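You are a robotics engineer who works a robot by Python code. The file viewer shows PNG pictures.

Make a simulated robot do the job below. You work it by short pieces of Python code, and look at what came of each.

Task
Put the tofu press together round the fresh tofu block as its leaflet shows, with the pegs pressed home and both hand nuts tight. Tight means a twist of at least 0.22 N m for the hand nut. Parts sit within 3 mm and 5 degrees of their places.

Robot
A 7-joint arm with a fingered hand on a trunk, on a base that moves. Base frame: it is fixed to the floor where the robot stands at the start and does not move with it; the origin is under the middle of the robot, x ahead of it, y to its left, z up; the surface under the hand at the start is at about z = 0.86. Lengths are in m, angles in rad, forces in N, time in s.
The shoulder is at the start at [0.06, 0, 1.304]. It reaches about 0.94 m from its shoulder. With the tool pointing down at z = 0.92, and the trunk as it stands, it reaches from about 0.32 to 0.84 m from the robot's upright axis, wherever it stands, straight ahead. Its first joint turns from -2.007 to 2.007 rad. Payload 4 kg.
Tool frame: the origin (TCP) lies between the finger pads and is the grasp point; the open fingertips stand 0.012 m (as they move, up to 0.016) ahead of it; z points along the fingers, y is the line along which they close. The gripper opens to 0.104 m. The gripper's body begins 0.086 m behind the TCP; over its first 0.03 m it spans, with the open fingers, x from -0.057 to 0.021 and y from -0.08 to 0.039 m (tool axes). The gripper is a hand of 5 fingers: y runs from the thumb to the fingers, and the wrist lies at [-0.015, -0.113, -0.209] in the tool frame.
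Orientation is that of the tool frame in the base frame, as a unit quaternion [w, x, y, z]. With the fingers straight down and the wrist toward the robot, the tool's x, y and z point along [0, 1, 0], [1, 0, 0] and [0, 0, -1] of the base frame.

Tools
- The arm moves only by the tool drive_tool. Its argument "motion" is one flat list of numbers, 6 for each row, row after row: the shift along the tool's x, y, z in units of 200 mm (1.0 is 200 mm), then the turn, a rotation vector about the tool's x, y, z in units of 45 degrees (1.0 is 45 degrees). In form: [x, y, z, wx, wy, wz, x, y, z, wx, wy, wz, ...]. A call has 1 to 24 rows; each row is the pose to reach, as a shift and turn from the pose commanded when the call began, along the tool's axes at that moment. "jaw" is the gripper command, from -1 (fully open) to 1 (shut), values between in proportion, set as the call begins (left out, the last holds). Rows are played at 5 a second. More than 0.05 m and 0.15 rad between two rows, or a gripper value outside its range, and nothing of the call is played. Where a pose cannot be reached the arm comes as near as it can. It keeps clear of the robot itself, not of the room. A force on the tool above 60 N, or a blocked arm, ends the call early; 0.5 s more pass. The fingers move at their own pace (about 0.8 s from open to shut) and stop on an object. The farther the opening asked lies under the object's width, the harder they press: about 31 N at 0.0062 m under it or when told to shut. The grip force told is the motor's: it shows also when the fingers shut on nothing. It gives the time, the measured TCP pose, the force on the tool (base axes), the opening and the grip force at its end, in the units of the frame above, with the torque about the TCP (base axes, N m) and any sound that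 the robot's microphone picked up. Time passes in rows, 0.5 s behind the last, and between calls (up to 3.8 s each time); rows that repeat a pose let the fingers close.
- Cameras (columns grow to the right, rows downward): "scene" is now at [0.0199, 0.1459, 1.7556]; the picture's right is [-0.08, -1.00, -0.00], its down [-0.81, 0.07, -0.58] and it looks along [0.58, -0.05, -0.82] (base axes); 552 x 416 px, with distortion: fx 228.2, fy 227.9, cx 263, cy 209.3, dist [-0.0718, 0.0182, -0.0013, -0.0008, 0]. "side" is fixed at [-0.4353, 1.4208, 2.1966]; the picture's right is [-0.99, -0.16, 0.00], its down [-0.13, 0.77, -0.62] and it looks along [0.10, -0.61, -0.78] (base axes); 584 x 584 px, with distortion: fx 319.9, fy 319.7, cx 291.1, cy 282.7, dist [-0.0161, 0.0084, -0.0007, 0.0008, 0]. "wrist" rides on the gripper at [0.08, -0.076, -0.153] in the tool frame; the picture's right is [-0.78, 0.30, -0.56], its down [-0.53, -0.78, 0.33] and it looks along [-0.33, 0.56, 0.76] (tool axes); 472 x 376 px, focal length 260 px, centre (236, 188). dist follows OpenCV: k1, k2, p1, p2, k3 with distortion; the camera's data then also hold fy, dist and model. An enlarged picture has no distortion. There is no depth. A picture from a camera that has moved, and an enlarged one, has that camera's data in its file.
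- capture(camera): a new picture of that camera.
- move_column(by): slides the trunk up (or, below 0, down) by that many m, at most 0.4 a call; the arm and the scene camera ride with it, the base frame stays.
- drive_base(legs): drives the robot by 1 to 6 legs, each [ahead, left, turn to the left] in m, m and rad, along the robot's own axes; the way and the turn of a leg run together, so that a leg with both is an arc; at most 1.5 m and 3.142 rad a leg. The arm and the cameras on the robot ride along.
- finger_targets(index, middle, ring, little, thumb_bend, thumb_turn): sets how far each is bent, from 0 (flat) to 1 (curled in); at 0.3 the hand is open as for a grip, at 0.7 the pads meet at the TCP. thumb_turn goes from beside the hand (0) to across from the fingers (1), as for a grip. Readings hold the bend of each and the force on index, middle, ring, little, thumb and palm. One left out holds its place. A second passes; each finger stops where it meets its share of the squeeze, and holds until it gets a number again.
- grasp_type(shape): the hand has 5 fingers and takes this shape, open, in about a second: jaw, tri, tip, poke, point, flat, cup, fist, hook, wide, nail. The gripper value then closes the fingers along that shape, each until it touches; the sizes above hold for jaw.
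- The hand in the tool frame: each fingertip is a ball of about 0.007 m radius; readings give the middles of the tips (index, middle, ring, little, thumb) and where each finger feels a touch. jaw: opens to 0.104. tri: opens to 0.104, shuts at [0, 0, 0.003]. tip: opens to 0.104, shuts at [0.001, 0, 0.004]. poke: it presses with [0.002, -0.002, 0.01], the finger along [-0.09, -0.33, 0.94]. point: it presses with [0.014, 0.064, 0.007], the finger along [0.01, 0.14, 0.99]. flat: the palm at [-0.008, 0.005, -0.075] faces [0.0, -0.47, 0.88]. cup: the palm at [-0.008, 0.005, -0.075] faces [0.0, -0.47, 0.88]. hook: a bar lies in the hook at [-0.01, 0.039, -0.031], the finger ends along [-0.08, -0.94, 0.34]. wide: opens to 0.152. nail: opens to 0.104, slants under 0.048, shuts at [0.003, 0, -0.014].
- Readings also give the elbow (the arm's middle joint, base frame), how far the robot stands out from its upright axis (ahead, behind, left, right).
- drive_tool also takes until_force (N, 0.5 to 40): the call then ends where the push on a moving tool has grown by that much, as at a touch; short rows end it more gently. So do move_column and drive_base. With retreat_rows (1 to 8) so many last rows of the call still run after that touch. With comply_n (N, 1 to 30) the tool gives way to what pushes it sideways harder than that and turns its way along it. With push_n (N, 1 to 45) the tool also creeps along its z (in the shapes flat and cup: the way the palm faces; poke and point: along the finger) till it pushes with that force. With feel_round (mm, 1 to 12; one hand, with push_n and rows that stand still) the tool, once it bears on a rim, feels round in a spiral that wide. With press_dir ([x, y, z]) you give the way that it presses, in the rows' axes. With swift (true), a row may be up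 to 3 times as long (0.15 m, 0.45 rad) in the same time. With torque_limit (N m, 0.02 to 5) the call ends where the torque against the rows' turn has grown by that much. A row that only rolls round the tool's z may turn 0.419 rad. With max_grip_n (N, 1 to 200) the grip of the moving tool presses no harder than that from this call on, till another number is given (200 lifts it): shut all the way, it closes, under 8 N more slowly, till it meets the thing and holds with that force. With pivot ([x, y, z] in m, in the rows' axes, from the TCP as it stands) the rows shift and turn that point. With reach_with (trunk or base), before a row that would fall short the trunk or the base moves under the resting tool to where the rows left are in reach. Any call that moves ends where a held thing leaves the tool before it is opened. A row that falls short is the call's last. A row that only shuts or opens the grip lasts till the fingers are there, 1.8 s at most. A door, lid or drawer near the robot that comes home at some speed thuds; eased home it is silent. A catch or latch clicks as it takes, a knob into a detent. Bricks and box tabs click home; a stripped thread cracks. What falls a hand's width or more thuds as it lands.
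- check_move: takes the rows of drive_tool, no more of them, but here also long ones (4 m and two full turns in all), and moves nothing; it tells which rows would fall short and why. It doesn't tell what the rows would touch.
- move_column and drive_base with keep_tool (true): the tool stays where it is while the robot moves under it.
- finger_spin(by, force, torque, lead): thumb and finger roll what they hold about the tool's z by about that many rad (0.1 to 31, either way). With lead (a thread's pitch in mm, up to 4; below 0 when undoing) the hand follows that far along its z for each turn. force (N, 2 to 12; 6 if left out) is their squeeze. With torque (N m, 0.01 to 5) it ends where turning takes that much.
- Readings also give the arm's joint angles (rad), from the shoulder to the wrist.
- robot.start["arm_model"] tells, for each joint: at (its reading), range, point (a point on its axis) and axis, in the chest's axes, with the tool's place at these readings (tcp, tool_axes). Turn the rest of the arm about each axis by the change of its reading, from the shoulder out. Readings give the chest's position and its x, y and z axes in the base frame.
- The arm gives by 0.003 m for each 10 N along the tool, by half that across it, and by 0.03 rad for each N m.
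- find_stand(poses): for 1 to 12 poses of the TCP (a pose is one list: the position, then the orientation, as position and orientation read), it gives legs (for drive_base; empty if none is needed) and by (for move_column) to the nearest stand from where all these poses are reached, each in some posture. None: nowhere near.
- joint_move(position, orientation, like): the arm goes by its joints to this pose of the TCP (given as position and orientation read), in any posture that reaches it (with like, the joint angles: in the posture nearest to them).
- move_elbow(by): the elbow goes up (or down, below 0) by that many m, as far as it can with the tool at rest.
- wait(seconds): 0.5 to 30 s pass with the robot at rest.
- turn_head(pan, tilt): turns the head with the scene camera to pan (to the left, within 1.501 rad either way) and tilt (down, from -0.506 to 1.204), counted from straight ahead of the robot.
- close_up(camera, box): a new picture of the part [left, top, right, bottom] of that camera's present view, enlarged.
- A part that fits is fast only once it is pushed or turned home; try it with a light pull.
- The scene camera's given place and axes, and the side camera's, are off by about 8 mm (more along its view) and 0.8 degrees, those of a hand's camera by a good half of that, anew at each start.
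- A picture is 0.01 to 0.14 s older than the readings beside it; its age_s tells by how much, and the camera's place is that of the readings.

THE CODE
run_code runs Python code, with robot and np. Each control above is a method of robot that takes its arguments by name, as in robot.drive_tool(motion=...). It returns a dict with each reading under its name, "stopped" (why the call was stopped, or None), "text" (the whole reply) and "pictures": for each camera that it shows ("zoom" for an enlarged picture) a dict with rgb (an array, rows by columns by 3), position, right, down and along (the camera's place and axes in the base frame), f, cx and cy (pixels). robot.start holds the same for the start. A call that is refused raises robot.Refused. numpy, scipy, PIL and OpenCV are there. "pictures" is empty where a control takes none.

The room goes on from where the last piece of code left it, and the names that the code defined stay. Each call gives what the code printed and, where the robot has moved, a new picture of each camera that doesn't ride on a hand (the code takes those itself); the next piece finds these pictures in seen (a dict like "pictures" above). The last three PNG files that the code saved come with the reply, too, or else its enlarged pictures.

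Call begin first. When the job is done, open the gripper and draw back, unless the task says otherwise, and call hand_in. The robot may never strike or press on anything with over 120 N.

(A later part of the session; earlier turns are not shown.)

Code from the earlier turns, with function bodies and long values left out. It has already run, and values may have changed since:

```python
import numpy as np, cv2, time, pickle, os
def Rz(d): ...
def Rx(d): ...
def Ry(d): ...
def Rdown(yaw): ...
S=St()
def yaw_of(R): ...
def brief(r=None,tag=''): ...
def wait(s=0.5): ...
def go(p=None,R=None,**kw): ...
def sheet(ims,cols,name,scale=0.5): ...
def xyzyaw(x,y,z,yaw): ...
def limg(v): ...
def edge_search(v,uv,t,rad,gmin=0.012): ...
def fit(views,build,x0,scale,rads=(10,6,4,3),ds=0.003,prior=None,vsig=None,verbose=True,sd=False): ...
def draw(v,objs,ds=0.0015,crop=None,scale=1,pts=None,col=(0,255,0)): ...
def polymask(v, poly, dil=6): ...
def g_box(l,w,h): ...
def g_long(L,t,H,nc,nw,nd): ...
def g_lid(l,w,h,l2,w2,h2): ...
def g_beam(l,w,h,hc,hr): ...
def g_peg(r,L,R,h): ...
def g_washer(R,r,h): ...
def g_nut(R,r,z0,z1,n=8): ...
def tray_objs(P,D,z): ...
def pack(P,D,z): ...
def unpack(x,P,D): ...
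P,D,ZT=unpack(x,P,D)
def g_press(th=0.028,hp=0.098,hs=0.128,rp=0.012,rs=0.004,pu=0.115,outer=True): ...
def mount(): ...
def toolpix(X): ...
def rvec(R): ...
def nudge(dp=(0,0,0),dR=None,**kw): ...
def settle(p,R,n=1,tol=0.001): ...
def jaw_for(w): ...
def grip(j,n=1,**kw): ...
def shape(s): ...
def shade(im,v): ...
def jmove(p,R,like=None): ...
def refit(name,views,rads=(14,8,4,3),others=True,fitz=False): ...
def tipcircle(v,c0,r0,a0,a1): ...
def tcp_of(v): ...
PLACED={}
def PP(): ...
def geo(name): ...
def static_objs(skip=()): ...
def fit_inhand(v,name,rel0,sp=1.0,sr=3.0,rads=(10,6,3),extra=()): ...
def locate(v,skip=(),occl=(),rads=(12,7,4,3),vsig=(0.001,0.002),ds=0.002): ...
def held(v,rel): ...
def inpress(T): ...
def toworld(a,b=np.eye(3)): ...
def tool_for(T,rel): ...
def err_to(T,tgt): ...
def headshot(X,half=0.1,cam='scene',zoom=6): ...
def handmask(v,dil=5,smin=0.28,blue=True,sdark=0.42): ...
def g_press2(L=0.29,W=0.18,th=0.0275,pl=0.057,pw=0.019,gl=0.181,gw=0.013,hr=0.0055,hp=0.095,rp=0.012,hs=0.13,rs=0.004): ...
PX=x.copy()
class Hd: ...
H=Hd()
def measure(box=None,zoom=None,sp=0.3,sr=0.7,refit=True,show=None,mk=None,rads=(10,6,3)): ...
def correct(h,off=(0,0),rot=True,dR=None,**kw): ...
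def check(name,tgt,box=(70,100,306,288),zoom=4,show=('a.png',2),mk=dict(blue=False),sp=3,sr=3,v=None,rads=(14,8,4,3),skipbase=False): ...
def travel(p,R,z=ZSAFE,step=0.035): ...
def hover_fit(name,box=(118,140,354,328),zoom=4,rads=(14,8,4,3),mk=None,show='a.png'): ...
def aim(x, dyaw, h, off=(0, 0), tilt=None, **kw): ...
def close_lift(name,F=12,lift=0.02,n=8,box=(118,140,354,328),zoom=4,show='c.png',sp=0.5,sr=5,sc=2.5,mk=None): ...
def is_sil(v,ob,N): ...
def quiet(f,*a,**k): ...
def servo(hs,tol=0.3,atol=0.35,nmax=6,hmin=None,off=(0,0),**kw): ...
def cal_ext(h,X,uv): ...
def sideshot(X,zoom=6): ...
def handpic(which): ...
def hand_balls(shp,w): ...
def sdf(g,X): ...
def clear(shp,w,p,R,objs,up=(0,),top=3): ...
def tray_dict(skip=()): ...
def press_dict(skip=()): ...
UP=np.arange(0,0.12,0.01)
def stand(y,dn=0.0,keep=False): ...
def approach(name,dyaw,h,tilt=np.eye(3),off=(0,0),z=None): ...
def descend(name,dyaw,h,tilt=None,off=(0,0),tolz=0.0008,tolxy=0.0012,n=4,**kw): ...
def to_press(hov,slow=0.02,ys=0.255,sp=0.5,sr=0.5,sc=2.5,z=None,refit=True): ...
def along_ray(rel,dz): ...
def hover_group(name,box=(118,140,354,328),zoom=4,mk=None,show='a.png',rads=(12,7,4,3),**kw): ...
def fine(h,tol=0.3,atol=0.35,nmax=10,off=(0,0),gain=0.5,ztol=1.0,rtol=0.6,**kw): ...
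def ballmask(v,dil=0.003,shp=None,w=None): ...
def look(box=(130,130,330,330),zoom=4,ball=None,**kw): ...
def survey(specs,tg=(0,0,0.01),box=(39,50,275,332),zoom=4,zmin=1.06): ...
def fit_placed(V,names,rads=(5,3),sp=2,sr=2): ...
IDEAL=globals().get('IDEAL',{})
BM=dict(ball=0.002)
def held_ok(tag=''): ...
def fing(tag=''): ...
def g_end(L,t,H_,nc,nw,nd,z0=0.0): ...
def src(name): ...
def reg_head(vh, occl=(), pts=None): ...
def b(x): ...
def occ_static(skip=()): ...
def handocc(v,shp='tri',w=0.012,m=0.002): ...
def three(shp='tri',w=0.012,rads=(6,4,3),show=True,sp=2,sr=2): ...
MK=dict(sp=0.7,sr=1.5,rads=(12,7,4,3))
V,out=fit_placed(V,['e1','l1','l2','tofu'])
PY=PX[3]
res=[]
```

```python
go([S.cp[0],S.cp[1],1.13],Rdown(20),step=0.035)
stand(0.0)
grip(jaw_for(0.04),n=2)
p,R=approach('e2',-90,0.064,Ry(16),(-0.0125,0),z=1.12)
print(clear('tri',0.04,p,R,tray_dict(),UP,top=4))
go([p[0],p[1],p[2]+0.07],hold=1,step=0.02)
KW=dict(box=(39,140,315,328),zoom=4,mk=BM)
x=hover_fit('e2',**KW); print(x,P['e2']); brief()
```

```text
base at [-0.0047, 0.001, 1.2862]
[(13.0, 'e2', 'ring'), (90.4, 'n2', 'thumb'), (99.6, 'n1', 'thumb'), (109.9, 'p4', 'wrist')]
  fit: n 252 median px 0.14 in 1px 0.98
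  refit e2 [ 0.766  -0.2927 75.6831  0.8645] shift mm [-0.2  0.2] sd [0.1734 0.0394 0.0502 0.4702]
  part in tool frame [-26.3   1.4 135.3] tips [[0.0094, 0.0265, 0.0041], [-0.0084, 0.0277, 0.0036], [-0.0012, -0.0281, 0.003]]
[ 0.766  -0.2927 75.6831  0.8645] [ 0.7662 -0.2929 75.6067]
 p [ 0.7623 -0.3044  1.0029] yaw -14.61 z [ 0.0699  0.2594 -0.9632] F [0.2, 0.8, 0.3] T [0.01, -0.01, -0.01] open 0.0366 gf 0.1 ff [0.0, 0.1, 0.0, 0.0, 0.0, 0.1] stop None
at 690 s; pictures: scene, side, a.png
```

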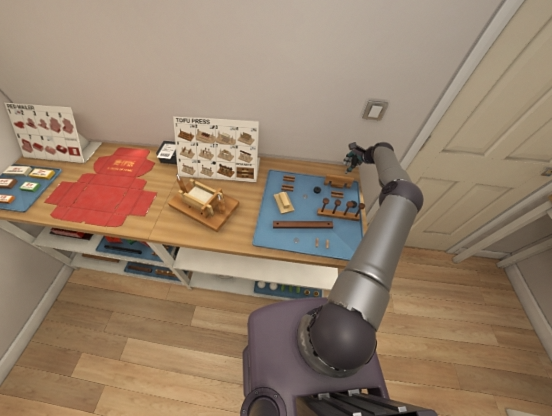

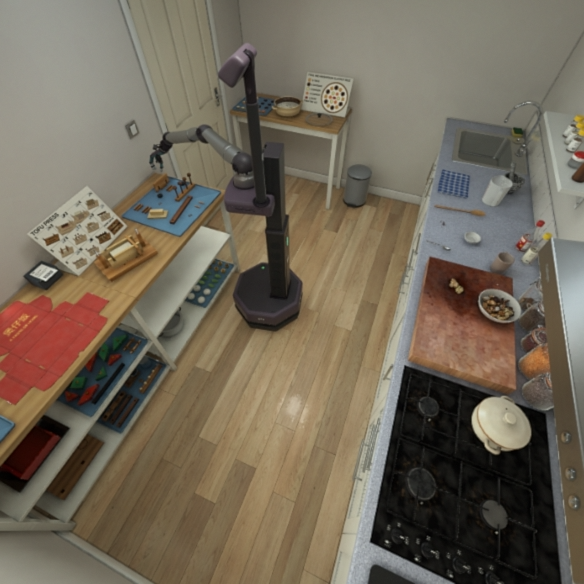

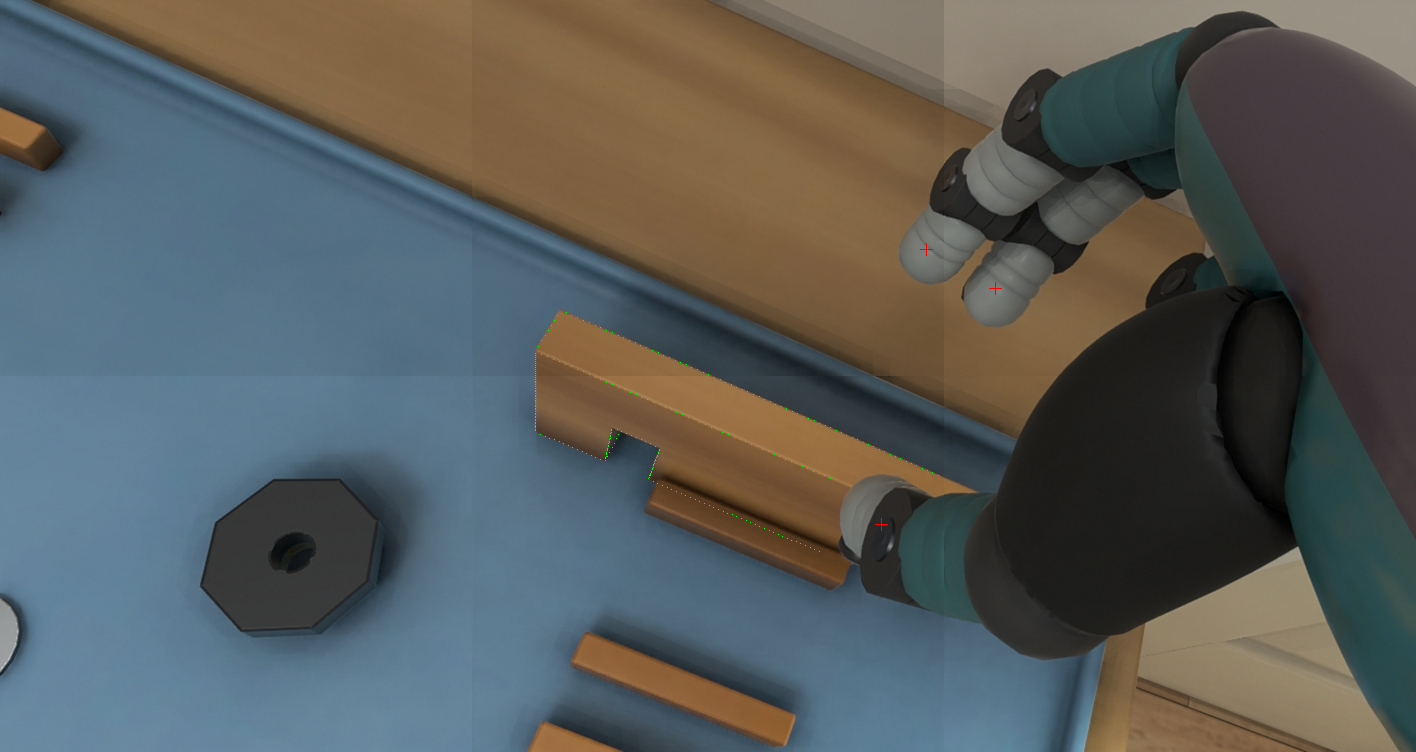

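```python
KW=dict(box=(79,150,315,338),zoom=4,mk=BM)
descend('e2',-90,0.0635,Ry(16),(-0.0125,0),**KW); brief()
close_lift('e2',F=18,lift=0.025,box=(79,150,315,338),zoom=4,mk=BM,sc=1.0); held_ok(); print(H.rel)
```

```text
refit e2 [ 0.7663 -0.2932 75.7003  0.8643] shift mm [ 0.1 -0.3] sd [0.131  0.0377 0.0391 0.2641]
  part in tool frame [-5.3 -3.  61.6] tips [[0.0094, 0.0265, 0.0041], [-0.0084, 0.0277, 0.0036], [-0.0012, -0.0281, 0.003]]
  refit e2 [ 0.7652 -0.294  75.6062  0.8651] shift mm [-0.9 -1.1] sd [0.1305 0.0353 0.0411 0.2487]
  part in tool frame [-6.4  1.2 63.9] tips [[0.0094, 0.0265, 0.0041], [-0.0084, 0.0277, 0.0036], [-0.0012, -0.0281, 0.003]]
 p [ 0.7608 -0.3047  0.929 ] yaw -14.06 z [ 0.0719  0.2746 -0.9589] F [-0.2, -0.2, 0.2] T [0.0, -0.03, -0.02] open 0.0366 gf 0.1 ff [0.0, 0.0, 0.0, 0.0, 0.0, 0.1] stop None 
 p [ 0.761  -0.3047  0.929 ] yaw -14.08 z [ 0.0731  0.2731 -0.9592] F [0.04, 0.12, -0.02] T [-0.01, 0.01, -0.02] open 0.0052 gf 18.6 ff [8.9, 8.1, 0.0, 0.0, 16.7, 0.1] stop None 
[[0.0088, 0.0082, 0.0037], [-0.0094, 0.0088, 0.0041], [-0.025, -0.0043, -0.0652], [-0.0365, -0.0054, -0.0706], [0.0, -0.0119, 0.0026]]
  fit: n 206 median px 0.52 in 1px 0.63
  refit e2 [ 0.7627 -0.2939 75.7479  0.8655] shift mm [-2.5  0.1] sd [0.219  0.0553 0.0736 0.439 ]
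  part in tool frame [-6.9 -1.6 63.4] tips [[0.0088, 0.0082, 0.0037], [-0.0094, 0.0088, 0.0041], [0.0, -0.0119, 0.0026]]
 p [ 0.7605 -0.307   0.9553] yaw -14.08 z [ 0.0731  0.2731 -0.9592] F [0.15, 0.06, -0.72] T [-0.02, -0.02, 0.02] open 0.0052 gf 18.4 ff [8.6, 8.2, 0.0, 0.0, 16.7, 0.0] stop None 
  fit: n 379 median px 0.18 in 1px 0.98
  in hand change mm [ 0.88 -0.25 -0.44] deg [-0.8  -0.4   0.41] sd [0.09 0.04 0.24 0.07 0.07 0.05]
(array([-0.007 , -0.0007,  0.0638]), array([[ 0.9568, -0.0061,  0.2908],
       [-0.0047, -1.    , -0.0055],
       [ 0.2908,  0.0039, -0.9568]]))
 p [ 0.7605 -0.307   0.9553] yaw -14.08 z [ 0.0731  0.2731 -0.9592] F [0.15, 0.06, -0.72] T [-0.02, -0.02, 0.02] open 0.0052 gf 18.4 ff [8.6, 8.2, 0.0, 0.0, 16.7, 0.0] stop None 
(array([-0.007 , -0.0007,  0.0638]), array([[ 0.9568, -0.0061,  0.2908],
       [-0.0047, -1.    , -0.0055],
       [ 0.2908,  0.0039, -0.9568]]))
at 707 s; pictures: scene, side, a.png, c.png
```

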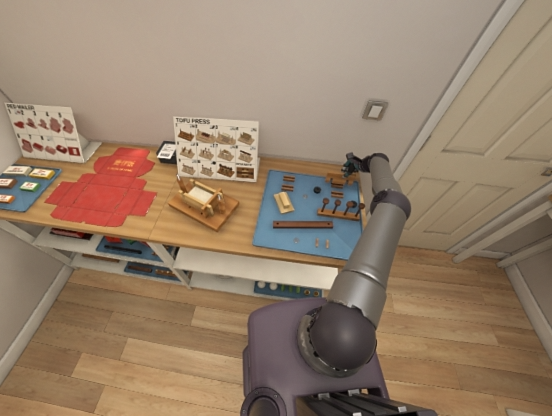

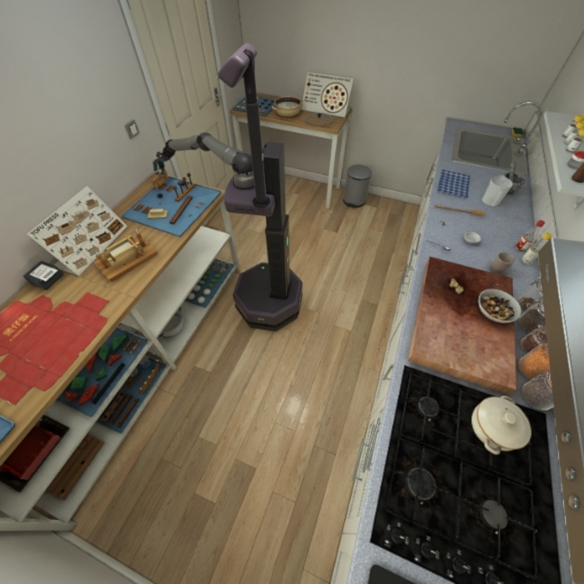

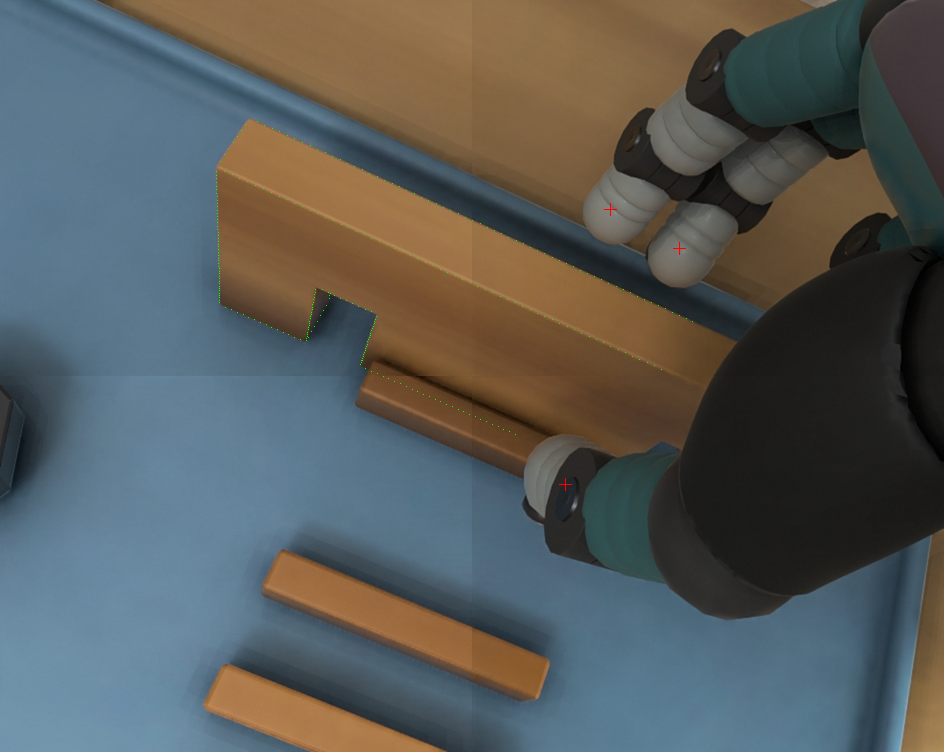

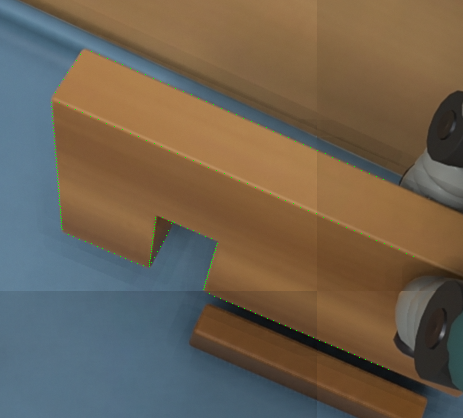

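```python
H.tgt=(np.array([0.066,-0.0002,0.0]),Rz(90))
p,R=tool_for(toworld(*H.tgt),H.rel); print(p,yaw_of(R),R[:,2])
for w in (0.012,0.018): print(w,clear('tri',w,p+[0,0,0.007],R,press_dict(),UP,top=4))
r=go([S.cp[0],S.cp[1],1.13],step=0.015,hold=1); held_ok()
P.pop('e2'); H.box=(79,150,315,338)
to_press(0.092,z=1.13,sp=1.0,sr=1.5,sc=1.0)
held_ok(); three()
```

```text
[0.738  0.4296 0.954 ] 55.560090727929015 [-0.2428  0.1601 -0.9568]
0.012 [(2.0, 'posts', 'index'), (4.2, 'l1', 'middle'), (5.4, 'tofu', 'thumb'), (29.0, 'l2', 'index')]
0.018 [(0.6, 'posts', 'index'), (5.0, 'l1', 'middle'), (5.4, 'tofu', 'thumb'), (29.1, 'l2', 'index')]
 p [ 0.7615 -0.3059  1.1314] yaw -14.21 z [ 0.0704  0.2706 -0.9601] F [-0.2, -0.2, -1.3] T [-0.03, 0.01, 0.0] open 0.0051 gf 17.3 ff [9.4, 8.0, 0.0, 0.0, 17.4, 0.0] stop None 
[0.738  0.4296 1.046 ] 55.560090727929015 [-0.2428  0.1601 -0.9568]
  base at [0.0597, 0.261, 1.2828]
 p [0.7372 0.4289 1.1302] yaw 55.25 z [-0.2443  0.1595 -0.9565] F [-0.7, -0.2, -0.5] T [-0.04, 0.0, 0.01] open 0.0044 gf 17.9 ff [9.4, 7.6, 0.1, 0.1, 16.7, 0.0] stop None 
[0.323, 1.161, 0.881, 0.99, -0.148, 0.956, -0.763]
 p [0.7392 0.4294 1.0449] yaw 55.64 z [-0.246   0.155  -0.9568] F [0.1, 0.3, -0.5] T [0.02, 0.03, 0.01] open 0.0045 gf 17.7 ff [9.1, 8.5, 0.1, 0.1, 17.5, 0.0] stop None 
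[0.312, 1.312, 0.873, 0.97, -0.195, 0.866, -0.834]
  in hand change mm [-0.64 -1.71 -0.68] deg [-1.29  1.11  1.31] sd [0.04 0.12 0.34 0.1  0.06 0.06]
  PART err mm [-0.32 -0.54 89.82] deg [0.06 1.9  1.44] | tcp [0.7389 0.431  1.0445] cmd [0.7394 0.4285 1.0461]
 p [0.7392 0.4294 1.0449] yaw 55.64 z [-0.246   0.155  -0.9568] F [0.1, 0.3, -0.5] T [0.02, 0.03, 0.01] open 0.0045 gf 17.7 ff [9.1, 8.5, 0.1, 0.1, 17.5, 0.0] stop None 
  shift (np.float64(9.20516395321725), 10, 17)
  fit: n 1640 median px 0.27 in 1px 0.91
  3V change [-0.03 -0.38  1.29  0.28 -0.    0.06] ERR [-0.65 -0.73 91.1 ] [0.21 1.67 1.51]
at 722 s; pictures: scene, side, a.png
```

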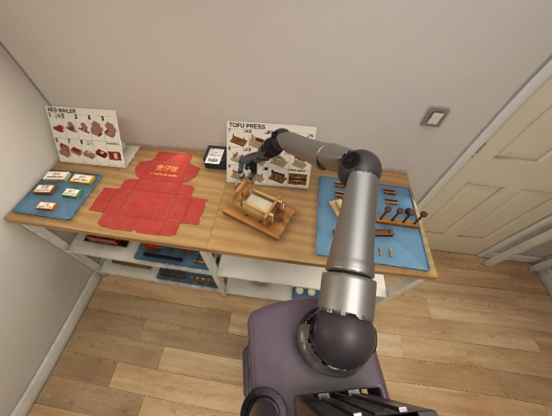

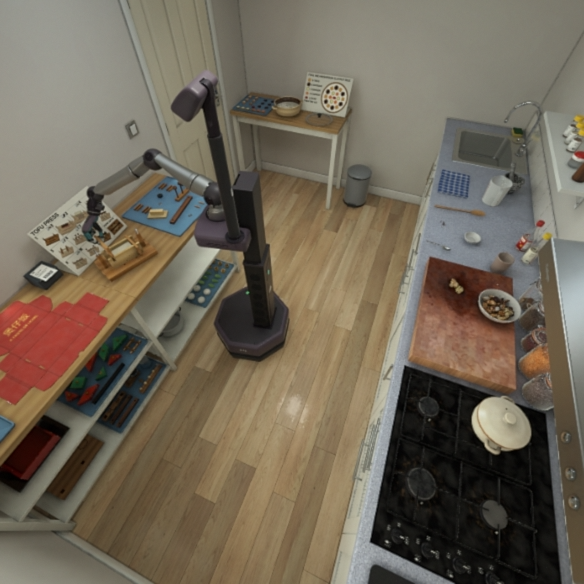

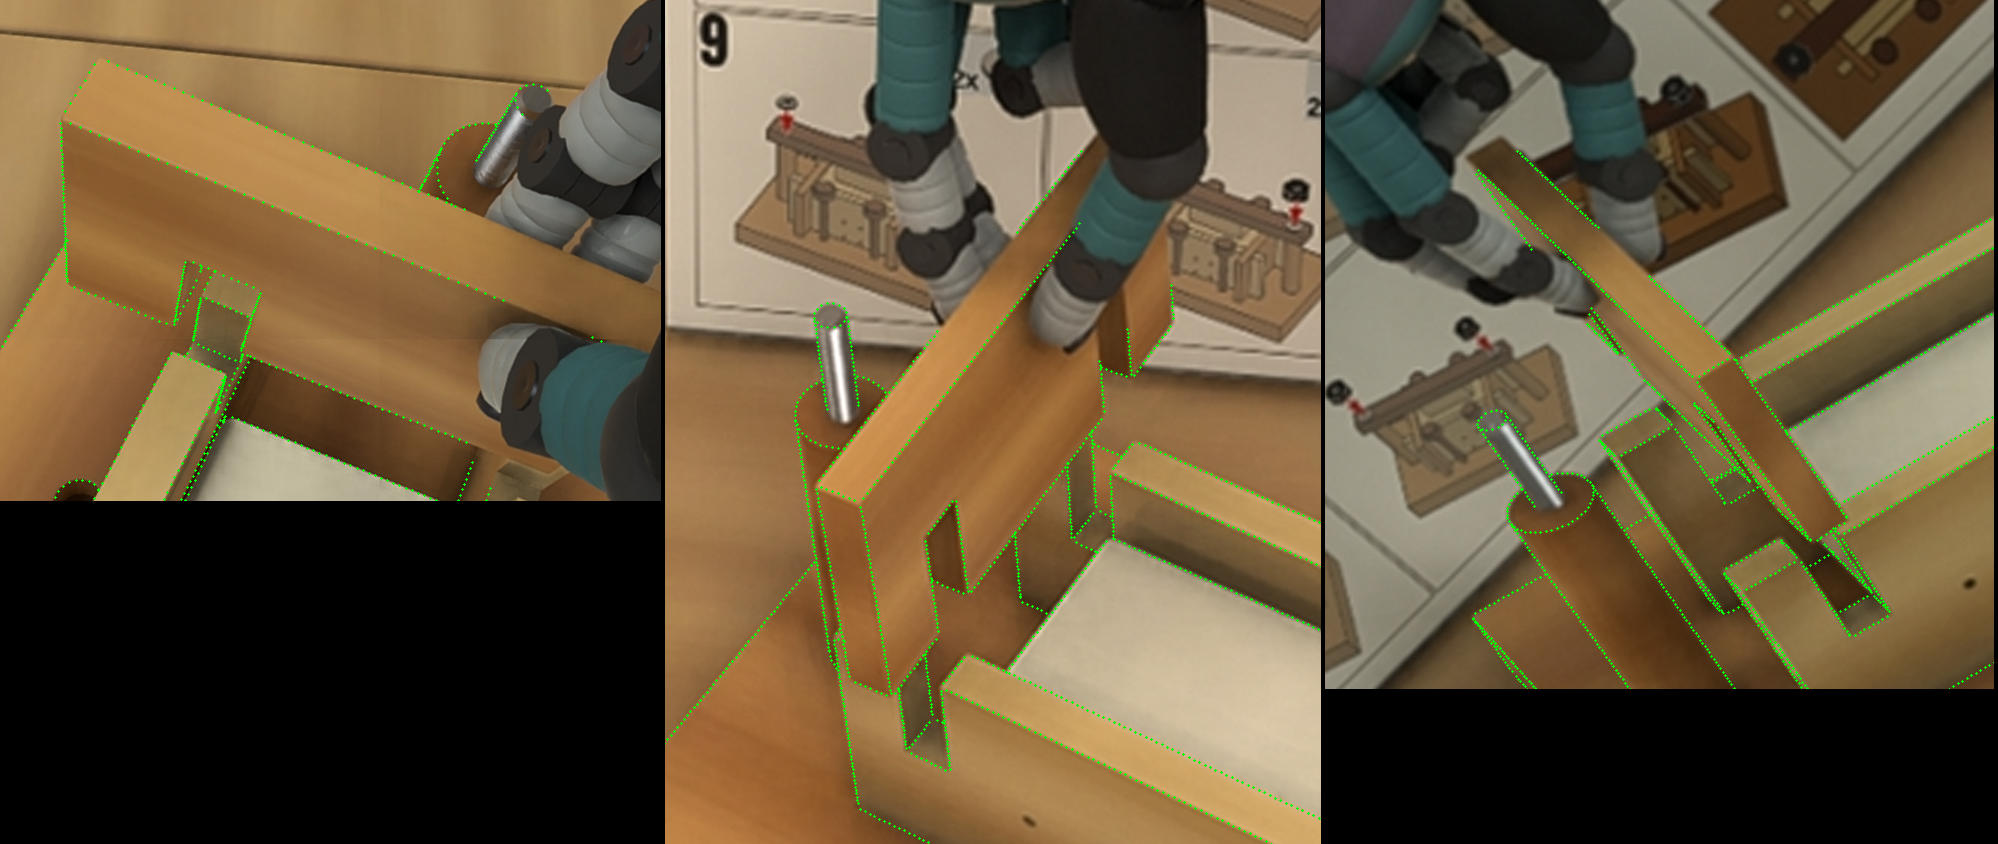

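```python
H.box=(79,170,315,358)
correct(0.076); quiet(measure,refit=True,**MK)
ok=fine(0.075,tol=0.45,atol=0.4,rtol=0.7,refit=True,nmax=7,**MK); print(ok)
three()
if ok:
    r=nudge([0,0,-0.012],step=0.0007,until_force=2.5); brief()
    quiet(measure,refit=True,show=('b.png',1.2),**MK)
```

```text
in hand change mm [-0.03  1.16 -1.22] deg [ 0.79 -0.35  0.8 ] sd [0.04 0.1  0.28 0.09 0.06 0.06]
  PART err mm [ 0.45  0.57 75.32] deg [ 0.31 -0.88  0.75] | tcp [0.7373 0.4297 1.03  ] cmd [0.7378 0.4278 1.0311]
  in hand change mm [-0.09  0.15 -0.31] deg [-0.23  0.06 -0.48] sd [0.04 0.09 0.27 0.09 0.05 0.06]
  PART err mm [ 0.59  0.73 74.34] deg [ 0.04 -0.07 -0.26] | tcp [0.7375 0.4304 1.0294] cmd [0.7384 0.4281 1.0311]
  in hand change mm [ 0.    0.01 -0.02] deg [-0.02 -0.01 -0.01] sd [0.04 0.09 0.27 0.09 0.05 0.06]
  PART err mm [ 0.28  0.29 73.5 ] deg [-0.08  0.15 -0.18] | tcp [0.7377 0.4301 1.0286] cmd [0.7385 0.4276 1.0311]
True
  shift (np.float64(8.945828444746313), 10, 18)
  fit: n 1619 median px 0.27 in 1px 0.90
  3V change [-0.06 -0.59  1.79  0.38  0.02  0.1 ] ERR [-0.24  0.   75.3 ] [ 0.15 -0.15 -0.07]
 p [0.7362 0.4284 1.0169] yaw 53.81 z [-0.2282  0.1743 -0.9579] F [0.4, 0.8, -1.0] T [0.01, -0.04, 0.0] open 0.006 gf 17.2 ff [10.0, 7.2, 0.0, 0.0, 17.2, 0.0] stop None 
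  in hand change mm [ 0.9  -0.5  -0.52] deg [-2.09 -0.49 -5.86] sd [0.04 0.11 0.28 0.09 0.06 0.06]
  PART err mm [-0.44 -0.2  63.15] deg [-1.43  1.25 -5.92] | tcp [0.7368 0.4303 1.017 ] cmd [0.7385 0.4276 1.0191]
at 729 s; pictures: scene, side, a.png, b.png
```

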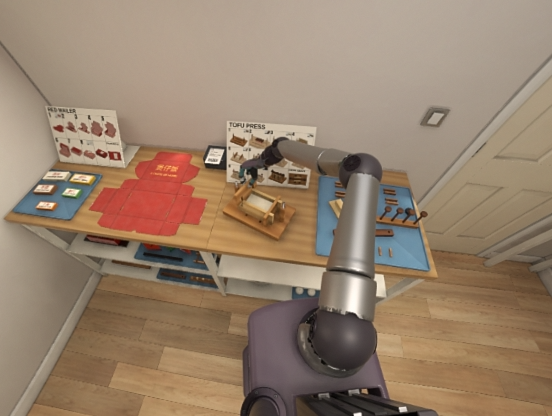

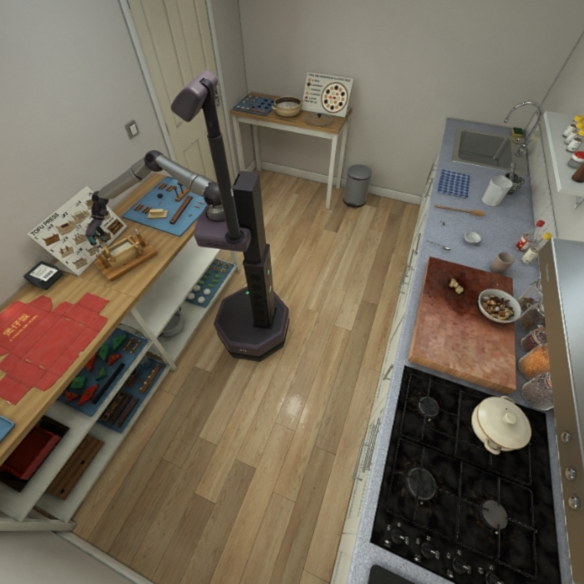

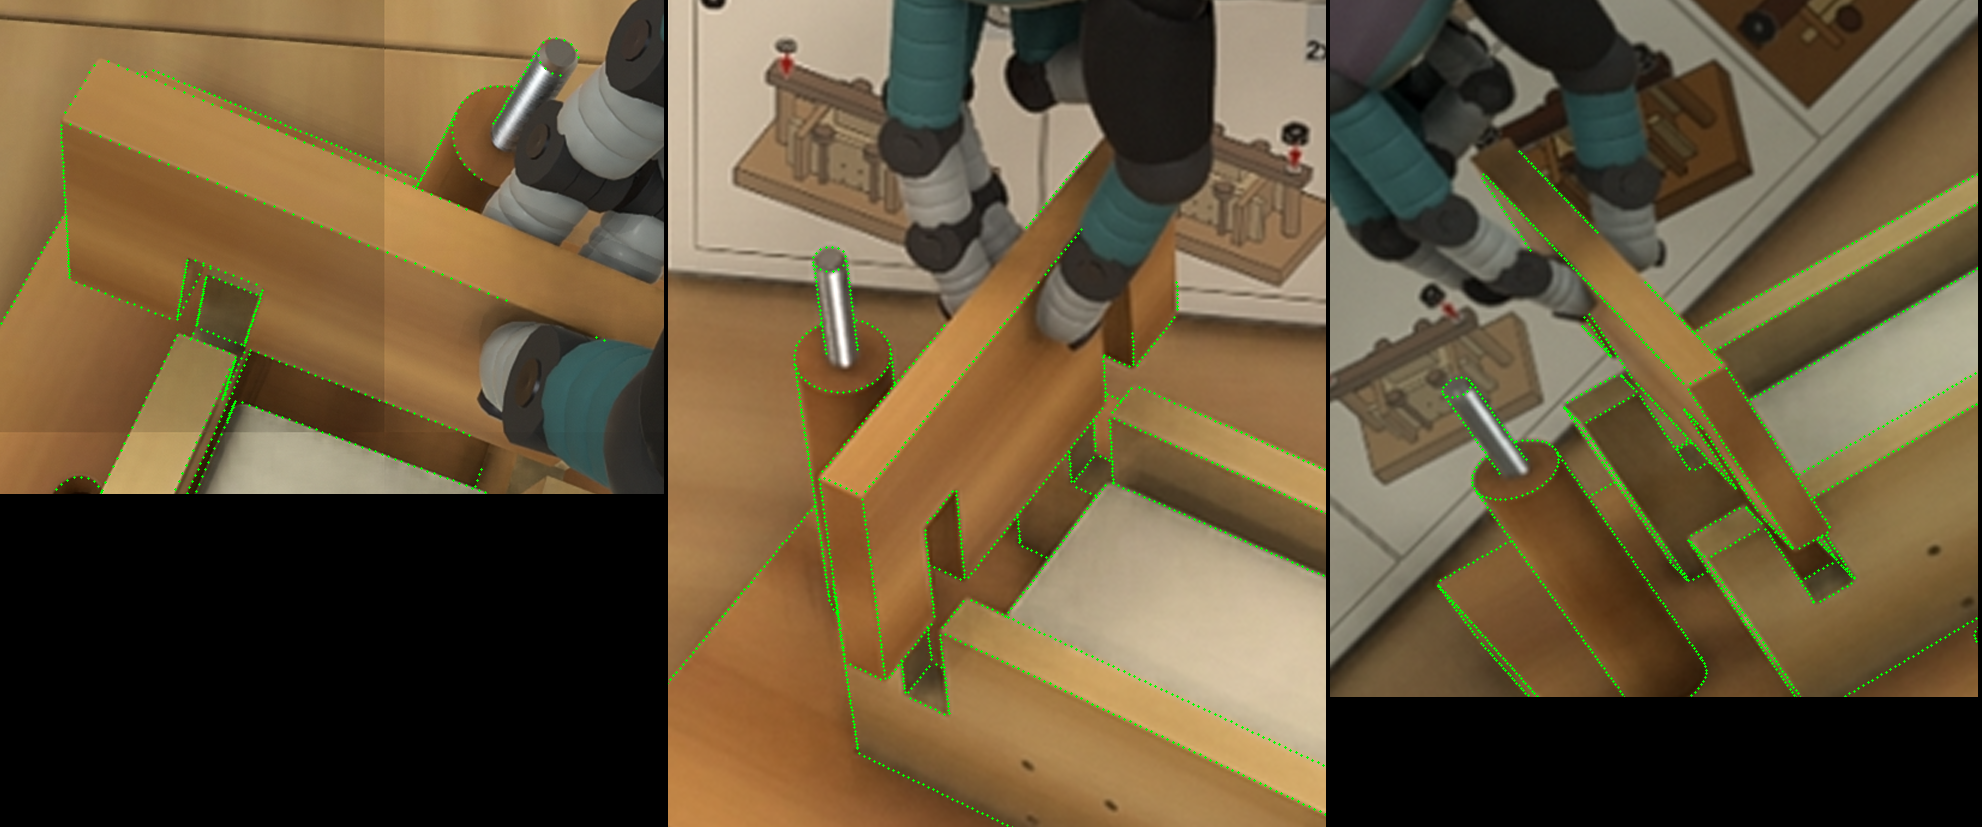

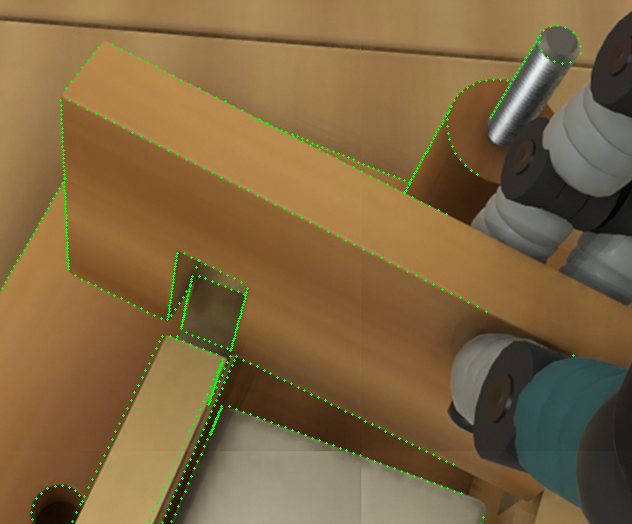

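```python
fing(); print(S.last['finger bends'] if 'finger bends' in S.last else S.last.keys())
quiet(measure,refit=True,**MK)
nudge([0,0,0],Rz(3.0),hold=1,astep=0.02); quiet(measure,refit=True,**MK); brief(); fing()
```

```text
t 728.9 open 0.006 gf 17.2 [10.0, 7.2, 0.0, 0.0, 17.2, 0.0] [8.6 9.1 3.9] [-9.6  8.2  4.4] [  0.4 -12.6   3.4]
dict_keys(['stopped', 'text', 't', 'position', 'orientation', 'ft_force', 'ft_torque', 'opening', 'gripper_force', 'shape', 'bend', 'finger forces', 'fingertips', 'touch', 'joint angles', 'elbow', "joints allow a turn about the tool's z of", 'trunk travel left (down, up)', 'robot x, y, heading', 'stands out', 'chest position', 'chest axes', 'head pan, tilt', 'pictures'])
  in hand change mm [ 0.01  0.03 -0.09] deg [-0.03 -0.   -0.01] sd [0.04 0.1  0.28 0.09 0.06 0.05]
  PART err mm [-0.41 -0.19 63.05] deg [-1.45  1.26 -5.92] | tcp [0.7368 0.4303 1.017 ] cmd [0.7385 0.4276 1.0191]
  in hand change mm [ 0.58  0.46 -0.31] deg [ 0.83 -0.62  0.87] sd [0.04 0.1  0.26 0.09 0.06 0.05]
  PART err mm [ 0.38 -0.24 62.64] deg [-1.46  0.3  -2.28] | tcp [0.7371 0.431  1.0169] cmd [0.7385 0.4276 1.0191]
 p [0.7369 0.4292 1.0172] yaw 56.60 z [-0.2366  0.1618 -0.9581] F [-0.5, 0.3, -1.0] T [0.02, -0.03, 0.02] open 0.0054 gf 18.0 ff [9.4, 7.4, 0.0, 0.0, 16.9, 0.0] stop None 
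 t 729.8 open 0.0054 gf 18.0 [9.4, 7.4, 0.0, 0.0, 16.9, 0.0] [8.6 9.1 3.9] [-8.7  8.1  4.2] [  0.7 -12.6   3.1]
at 730 s; pictures: scene, side, 1582_zoom.png, 1583_zoom.png, 1584_zoom.png
```

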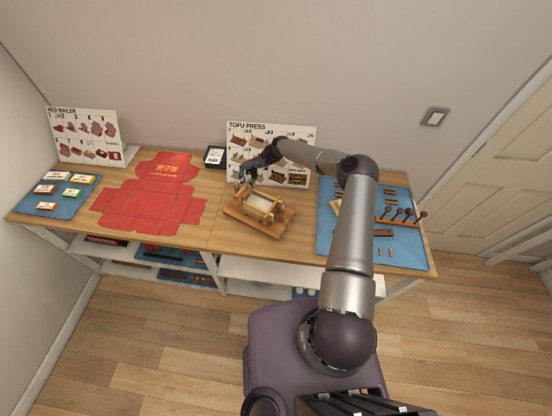

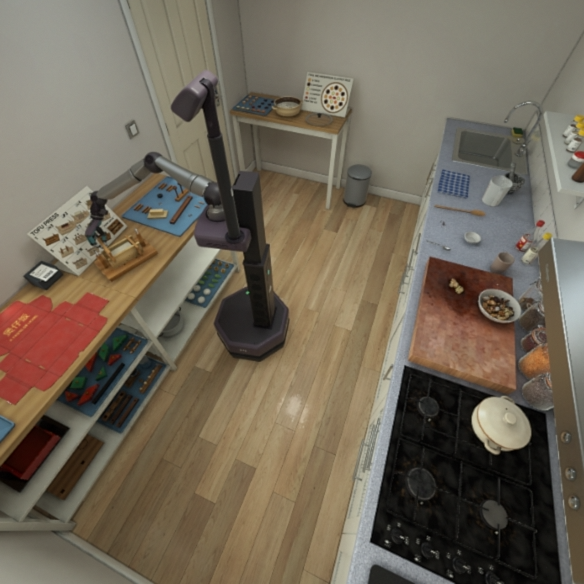

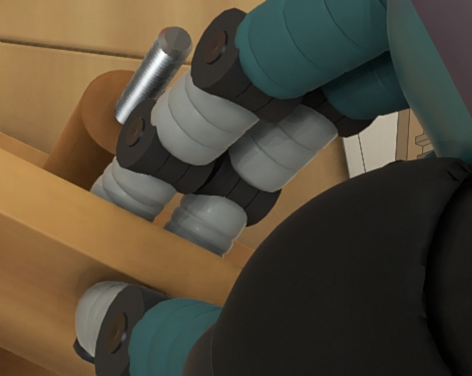

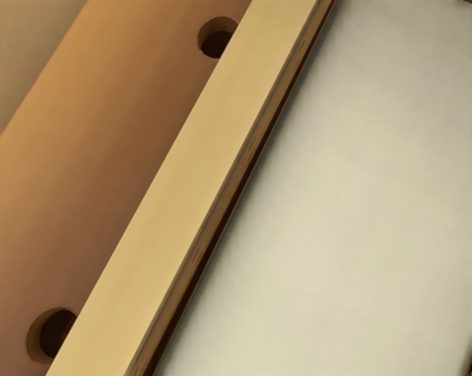

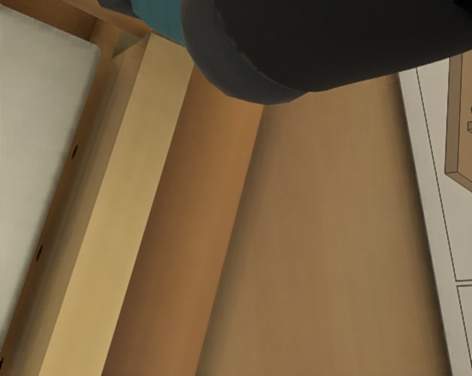

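```python
nudge([0,0,0],Rz(1.2),hold=1,astep=0.02); quiet(measure,refit=True,**MK)
r=nudge([0,0,-0.0225],step=0.002,until_force=2.5); brief()
quiet(measure,refit=True,show=('a.png',1.2),**MK); fing()
t,Rt=tcp_of(H.v); print(clear('tri',0.012,t,Rt,press_dict(),(0,-0.01,-0.02,-0.033),top=4))
```

```text
in hand change mm [-0.16  0.11  0.01] deg [0.14 0.06 0.93] sd [0.04 0.1  0.26 0.09 0.06 0.06]
  PART err mm [-0.29 -0.49 63.48] deg [-1.28  0.25 -0.26] | tcp [0.7372 0.4304 1.0177] cmd [0.7385 0.4276 1.0191]
 p [0.7373 0.4277 0.9959] yaw 57.81 z [-0.2407  0.1579 -0.9577] F [-0.3, -0.1, -0.4] T [-0.01, 0.03, -0.03] open 0.0051 gf 17.7 ff [8.8, 8.2, 0.1, 0.1, 17.1, 0.0] stop None 
  in hand change mm [-0.59  0.57  0.35] deg [1.18 0.33 3.72] sd [0.04 0.11 0.28 0.09 0.05 0.07]
  PART err mm [-0.54  0.06 41.11] deg [-0.37 -0.53  3.58] | tcp [0.7372 0.43   0.995 ] cmd [0.7385 0.4276 0.9966]
 t 733.5 open 0.0051 gf 17.7 [8.8, 8.2, 0.1, 0.1, 17.1, 0.0] [9.1 8.6 4.2] [-8.7  9.3  3.3] [ -0.1 -12.9   2.4]
[(1.8, 'posts', 'index'), (6.2, 'l1', 'middle'), (6.2, 'tofu', 'thumb'), (27.7, 'l2', 'index')]
at 734 s; pictures: scene, side, a.png
```

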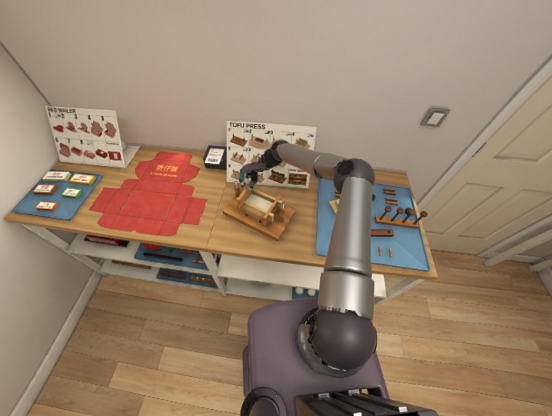

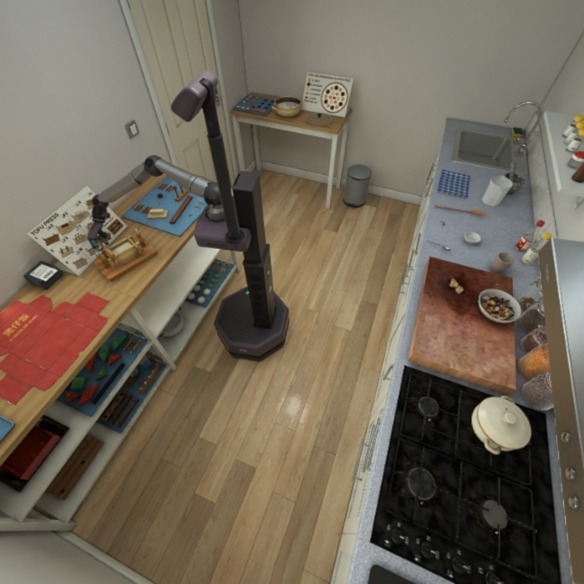

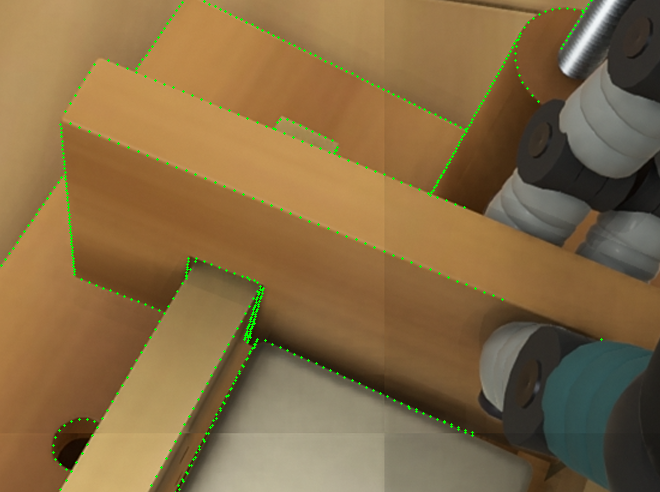

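```python
ok=fine(0.0385,tol=0.5,atol=0.55,rtol=0.9,refit=True,nmax=7,**MK); print(ok); brief()
if ok:
    r=nudge([0,0,-0.011],step=0.001,until_force=2.5); brief()
    quiet(measure,refit=True,show=('a.png',1.2),**MK)
```

```text
in hand change mm [ 0.04  0.17 -0.32] deg [-0.01 -0.05  0.05] sd [0.06 0.13 0.28 0.1  0.06 0.09]
  PART err mm [-0.69 -0.32 37.69] deg [-0.35 -0.42  0.93] | tcp [0.7373 0.4291 0.9918] cmd [0.7384 0.4273 0.9944]
  in hand change mm [-0.19  0.03  0.01] deg [-0.19  0.08 -0.69] sd [0.05 0.12 0.27 0.09 0.06 0.08]
  PART err mm [ 0.35 -0.09 37.44] deg [-0.65 -0.51 -1.01] | tcp [0.7374 0.4297 0.9916] cmd [0.7384 0.4275 0.9944]
  in hand change mm [-0.01  0.03 -0.13] deg [-0.05 -0.01 -0.1 ] sd [0.06 0.14 0.28 0.1  0.06 0.09]
  PART err mm [-0.01 -0.07 37.89] deg [-0.12 -0.59 -0.18] | tcp [0.7377 0.4291 0.9921] cmd [0.7387 0.4273 0.9949]
True
 p [0.738  0.428  0.9921] yaw 54.85 z [-0.2348  0.1758 -0.956 ] F [0.9, -0.1, -0.5] T [-0.03, 0.01, 0.0] open 0.0051 gf 17.3 ff [9.2, 7.4, 0.0, 0.0, 16.6, 0.1] stop None 
 p [0.7366 0.4267 0.9865] yaw 54.84 z [-0.236   0.1783 -0.9553] F [0.8, 1.3, -1.1] T [0.02, 0.01, -0.02] open 0.0051 gf 17.7 ff [9.3, 7.8, 0.1, 0.0, 16.6, 0.1] stop stopped in row 10: the force on the tool changed by as much as was asked; the commanded pose now lies on the row's line, as far along as the tool got 
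  in hand change mm [ 0.36  1.16 -1.92] deg [ 0.07 -0.31 -0.17] sd [0.06 0.15 0.3  0.1  0.06 0.1 ]
  PART err mm [ 0.66  0.93 29.58] deg [-0.22 -0.88 -0.27] | tcp [0.737  0.429  0.9857] cmd [0.7366 0.4267 0.9865]
at 738 s; pictures: scene, side, a.png
```

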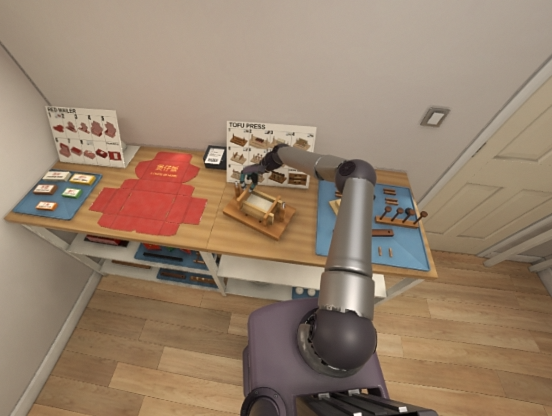

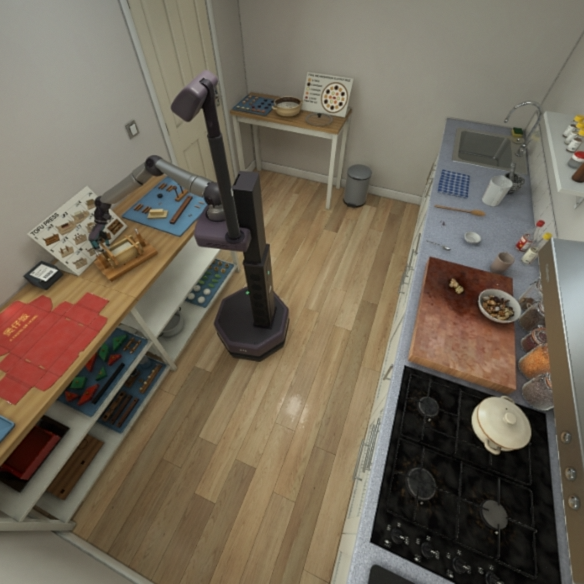

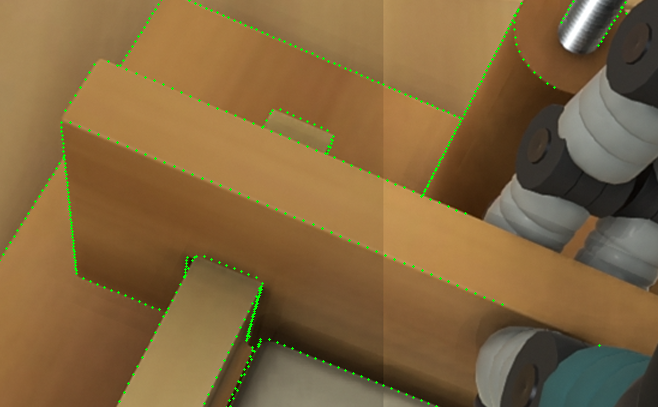

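```python
r=nudge([0,0,-0.012],step=0.001,until_force=4); brief()
quiet(measure,refit=True,**MK)
if not r['stopped']:
    r=nudge([0,0,-0.011],step=0.001,until_force=4); brief()
    quiet(measure,refit=True,show=('a.png',1.2),**MK)
t,Rt=tcp_of(H.v); print(clear('tri',0.018,t,Rt,press_dict(),UP,top=4)); wait(0.5); brief()
```

```text
p [0.7377 0.4278 0.9771] yaw 54.84 z [-0.236   0.1783 -0.9553] F [1.0, 0.7, -0.7] T [0.01, -0.05, -0.03] open 0.0051 gf 17.6 ff [9.6, 7.9, 0.1, 0.1, 16.4, 0.0] stop None 
  in hand change mm [-0.29 -0.71  1.64] deg [0.09 0.28 0.11] sd [0.07 0.16 0.31 0.11 0.05 0.1 ]
  PART err mm [ 0.15 -0.13 21.74] deg [ 0.12 -0.82 -0.14] | tcp [0.7379 0.4286 0.9762] cmd [0.7366 0.4267 0.9745]
 p [0.7367 0.4269 0.9638] yaw 54.84 z [-0.236   0.1783 -0.9553] F [0.0, -0.1, -1.2] T [0.01, 0.0, 0.0] open 0.0052 gf 17.7 ff [9.8, 7.9, 0.1, 0.0, 17.6, 0.0] stop None 
  in hand change mm [-0.1  -0.88  0.74] deg [-0.53  0.09  0.  ] sd [0.06 0.16 0.28 0.14 0.06 0.11]
  PART err mm [-0.53  0.13 10.42] deg [-0.1  -0.36 -0.14] | tcp [0.7374 0.429  0.9641] cmd [0.7366 0.4267 0.9635]
[(2.5, 'posts', 'index'), (5.1, 'l1', 'middle'), (8.2, 'tofu', 'thumb'), (29.1, 'l2', 'index')]
 p [0.7367 0.4274 0.9635] yaw 54.84 z [-0.236   0.1783 -0.9553] F [-0.15, 0.26, -0.1] T [0.01, -0.05, 0.03] open 0.0052 gf 18.3 ff [10.0, 7.9, 0.1, 0.1, 18.0, 0.1] stop None
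at 744 s; pictures: scene, side, a.png
```

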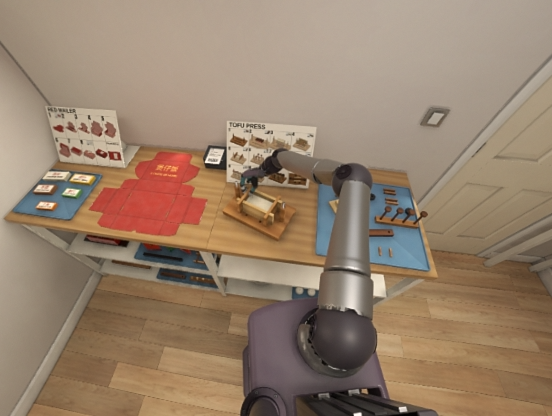

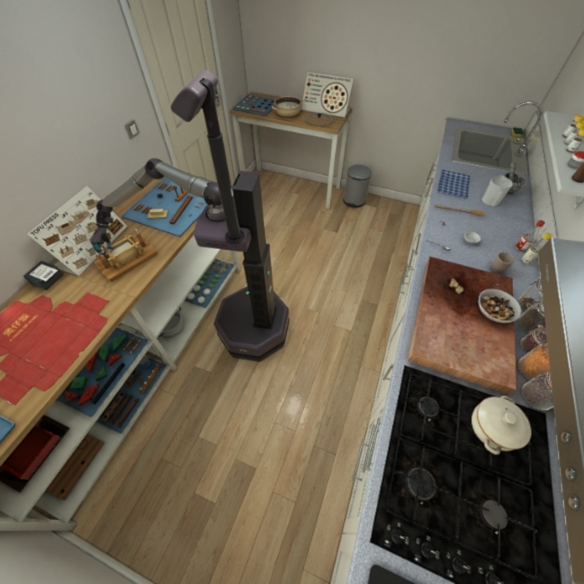

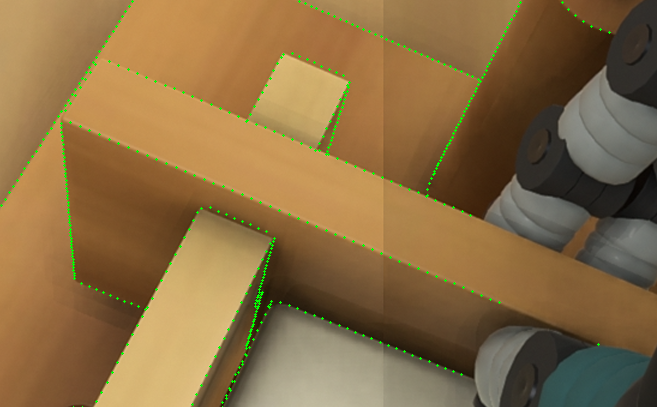

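```python
r=nudge([0,0,-0.004],step=0.001,until_force=4); brief()
r=grip(jaw_for(0.018),n=4); brief(); fing()
r=nudge([0,0,0.02],step=0.004,until_force=4); brief()
r=nudge([-0.001,-0.0015,0.05],step=0.008,until_force=5); brief()
assert not r['stopped']
PLACED['e2']=(H.tgt[0].copy(),Rz(90)); IDEAL['e2']=(np.array([0.0655,0,0.0]),Rz(90))
go([S.cp[0],S.cp[1],1.09],step=0.03)
V=survey([(50,0,0,0.36),(10,-5,-15,0.38),(-35,0,0,0.36)],(0.02,0,0.03))
V,out=fit_placed(V,['e2','e1','l1','l2','tofu'])
PLACED.update(out)
sheet([draw(v,static_objs()) for v in V],3,'a.png',0.7)
```

```text
p [0.7375 0.4278 0.9607] yaw 54.84 z [-0.236   0.1783 -0.9553] F [0.0, 0.0, -1.6] T [0.0, -0.03, 0.02] open 0.0052 gf 18.2 ff [10.0, 7.9, 0.1, 0.0, 18.0, 0.1] stop None 
 p [0.7376 0.4278 0.9609] yaw 54.84 z [-0.236   0.1783 -0.9553] F [0.11, -0.09, -0.26] T [0.0, -0.01, 0.01] open 0.0175 gf 0.1 ff [0.0, 0.1, 0.0, 0.0, 0.0, 0.0] stop None 
 t 746.9 open 0.0175 gf 0.1 [0.0, 0.1, 0.0, 0.0, 0.0, 0.0] [ 8.9 15.8  3.7] [-8.2 16.   3.7] [  0.7 -16.9   3.4]
 p [0.7387 0.4268 0.9801] yaw 54.84 z [-0.236   0.1783 -0.9553] F [0.6, -0.5, -0.3] T [-0.01, -0.03, 0.0] open 0.0175 gf 0.1 ff [0.0, 0.0, 0.0, 0.0, 0.0, 0.0] stop None 
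 p [0.7352 0.4271 1.0303] yaw 54.84 z [-0.236   0.1783 -0.9553] F [0.2, 0.4, 0.2] T [0.01, 0.03, -0.01] open 0.0175 gf 0.0 ff [0.1, 0.1, 0.1, 0.0, 0.0, 0.1] stop None 
  e2 mm [-0.02 -0.34 -0.26] deg [-0.07  0.08  0.07] sd [0.08 0.06 0.07 0.06 0.06 0.02]
  e1 mm [ 0.56 -0.5   0.24] deg [-0.1  -0.14 -0.09] sd [0.05 0.06 0.06 0.05 0.05 0.02]
  l1 mm [-0.07 -0.4   0.09] deg [-0.13  0.09  0.01] sd [0.11 0.07 0.05 0.06 0.09 0.02]
  l2 mm [ 0.11 -0.18  0.32] deg [-0.06  0.07 -0.04] sd [0.06 0.05 0.05 0.05 0.05 0.02]
  tofu mm [1.19 1.06 0.82] deg [ 0.37 -0.51  0.98] sd [0.06 0.06 0.07 0.1  0.1  0.05]
at 758 s; pictures: scene, side, a.png
```

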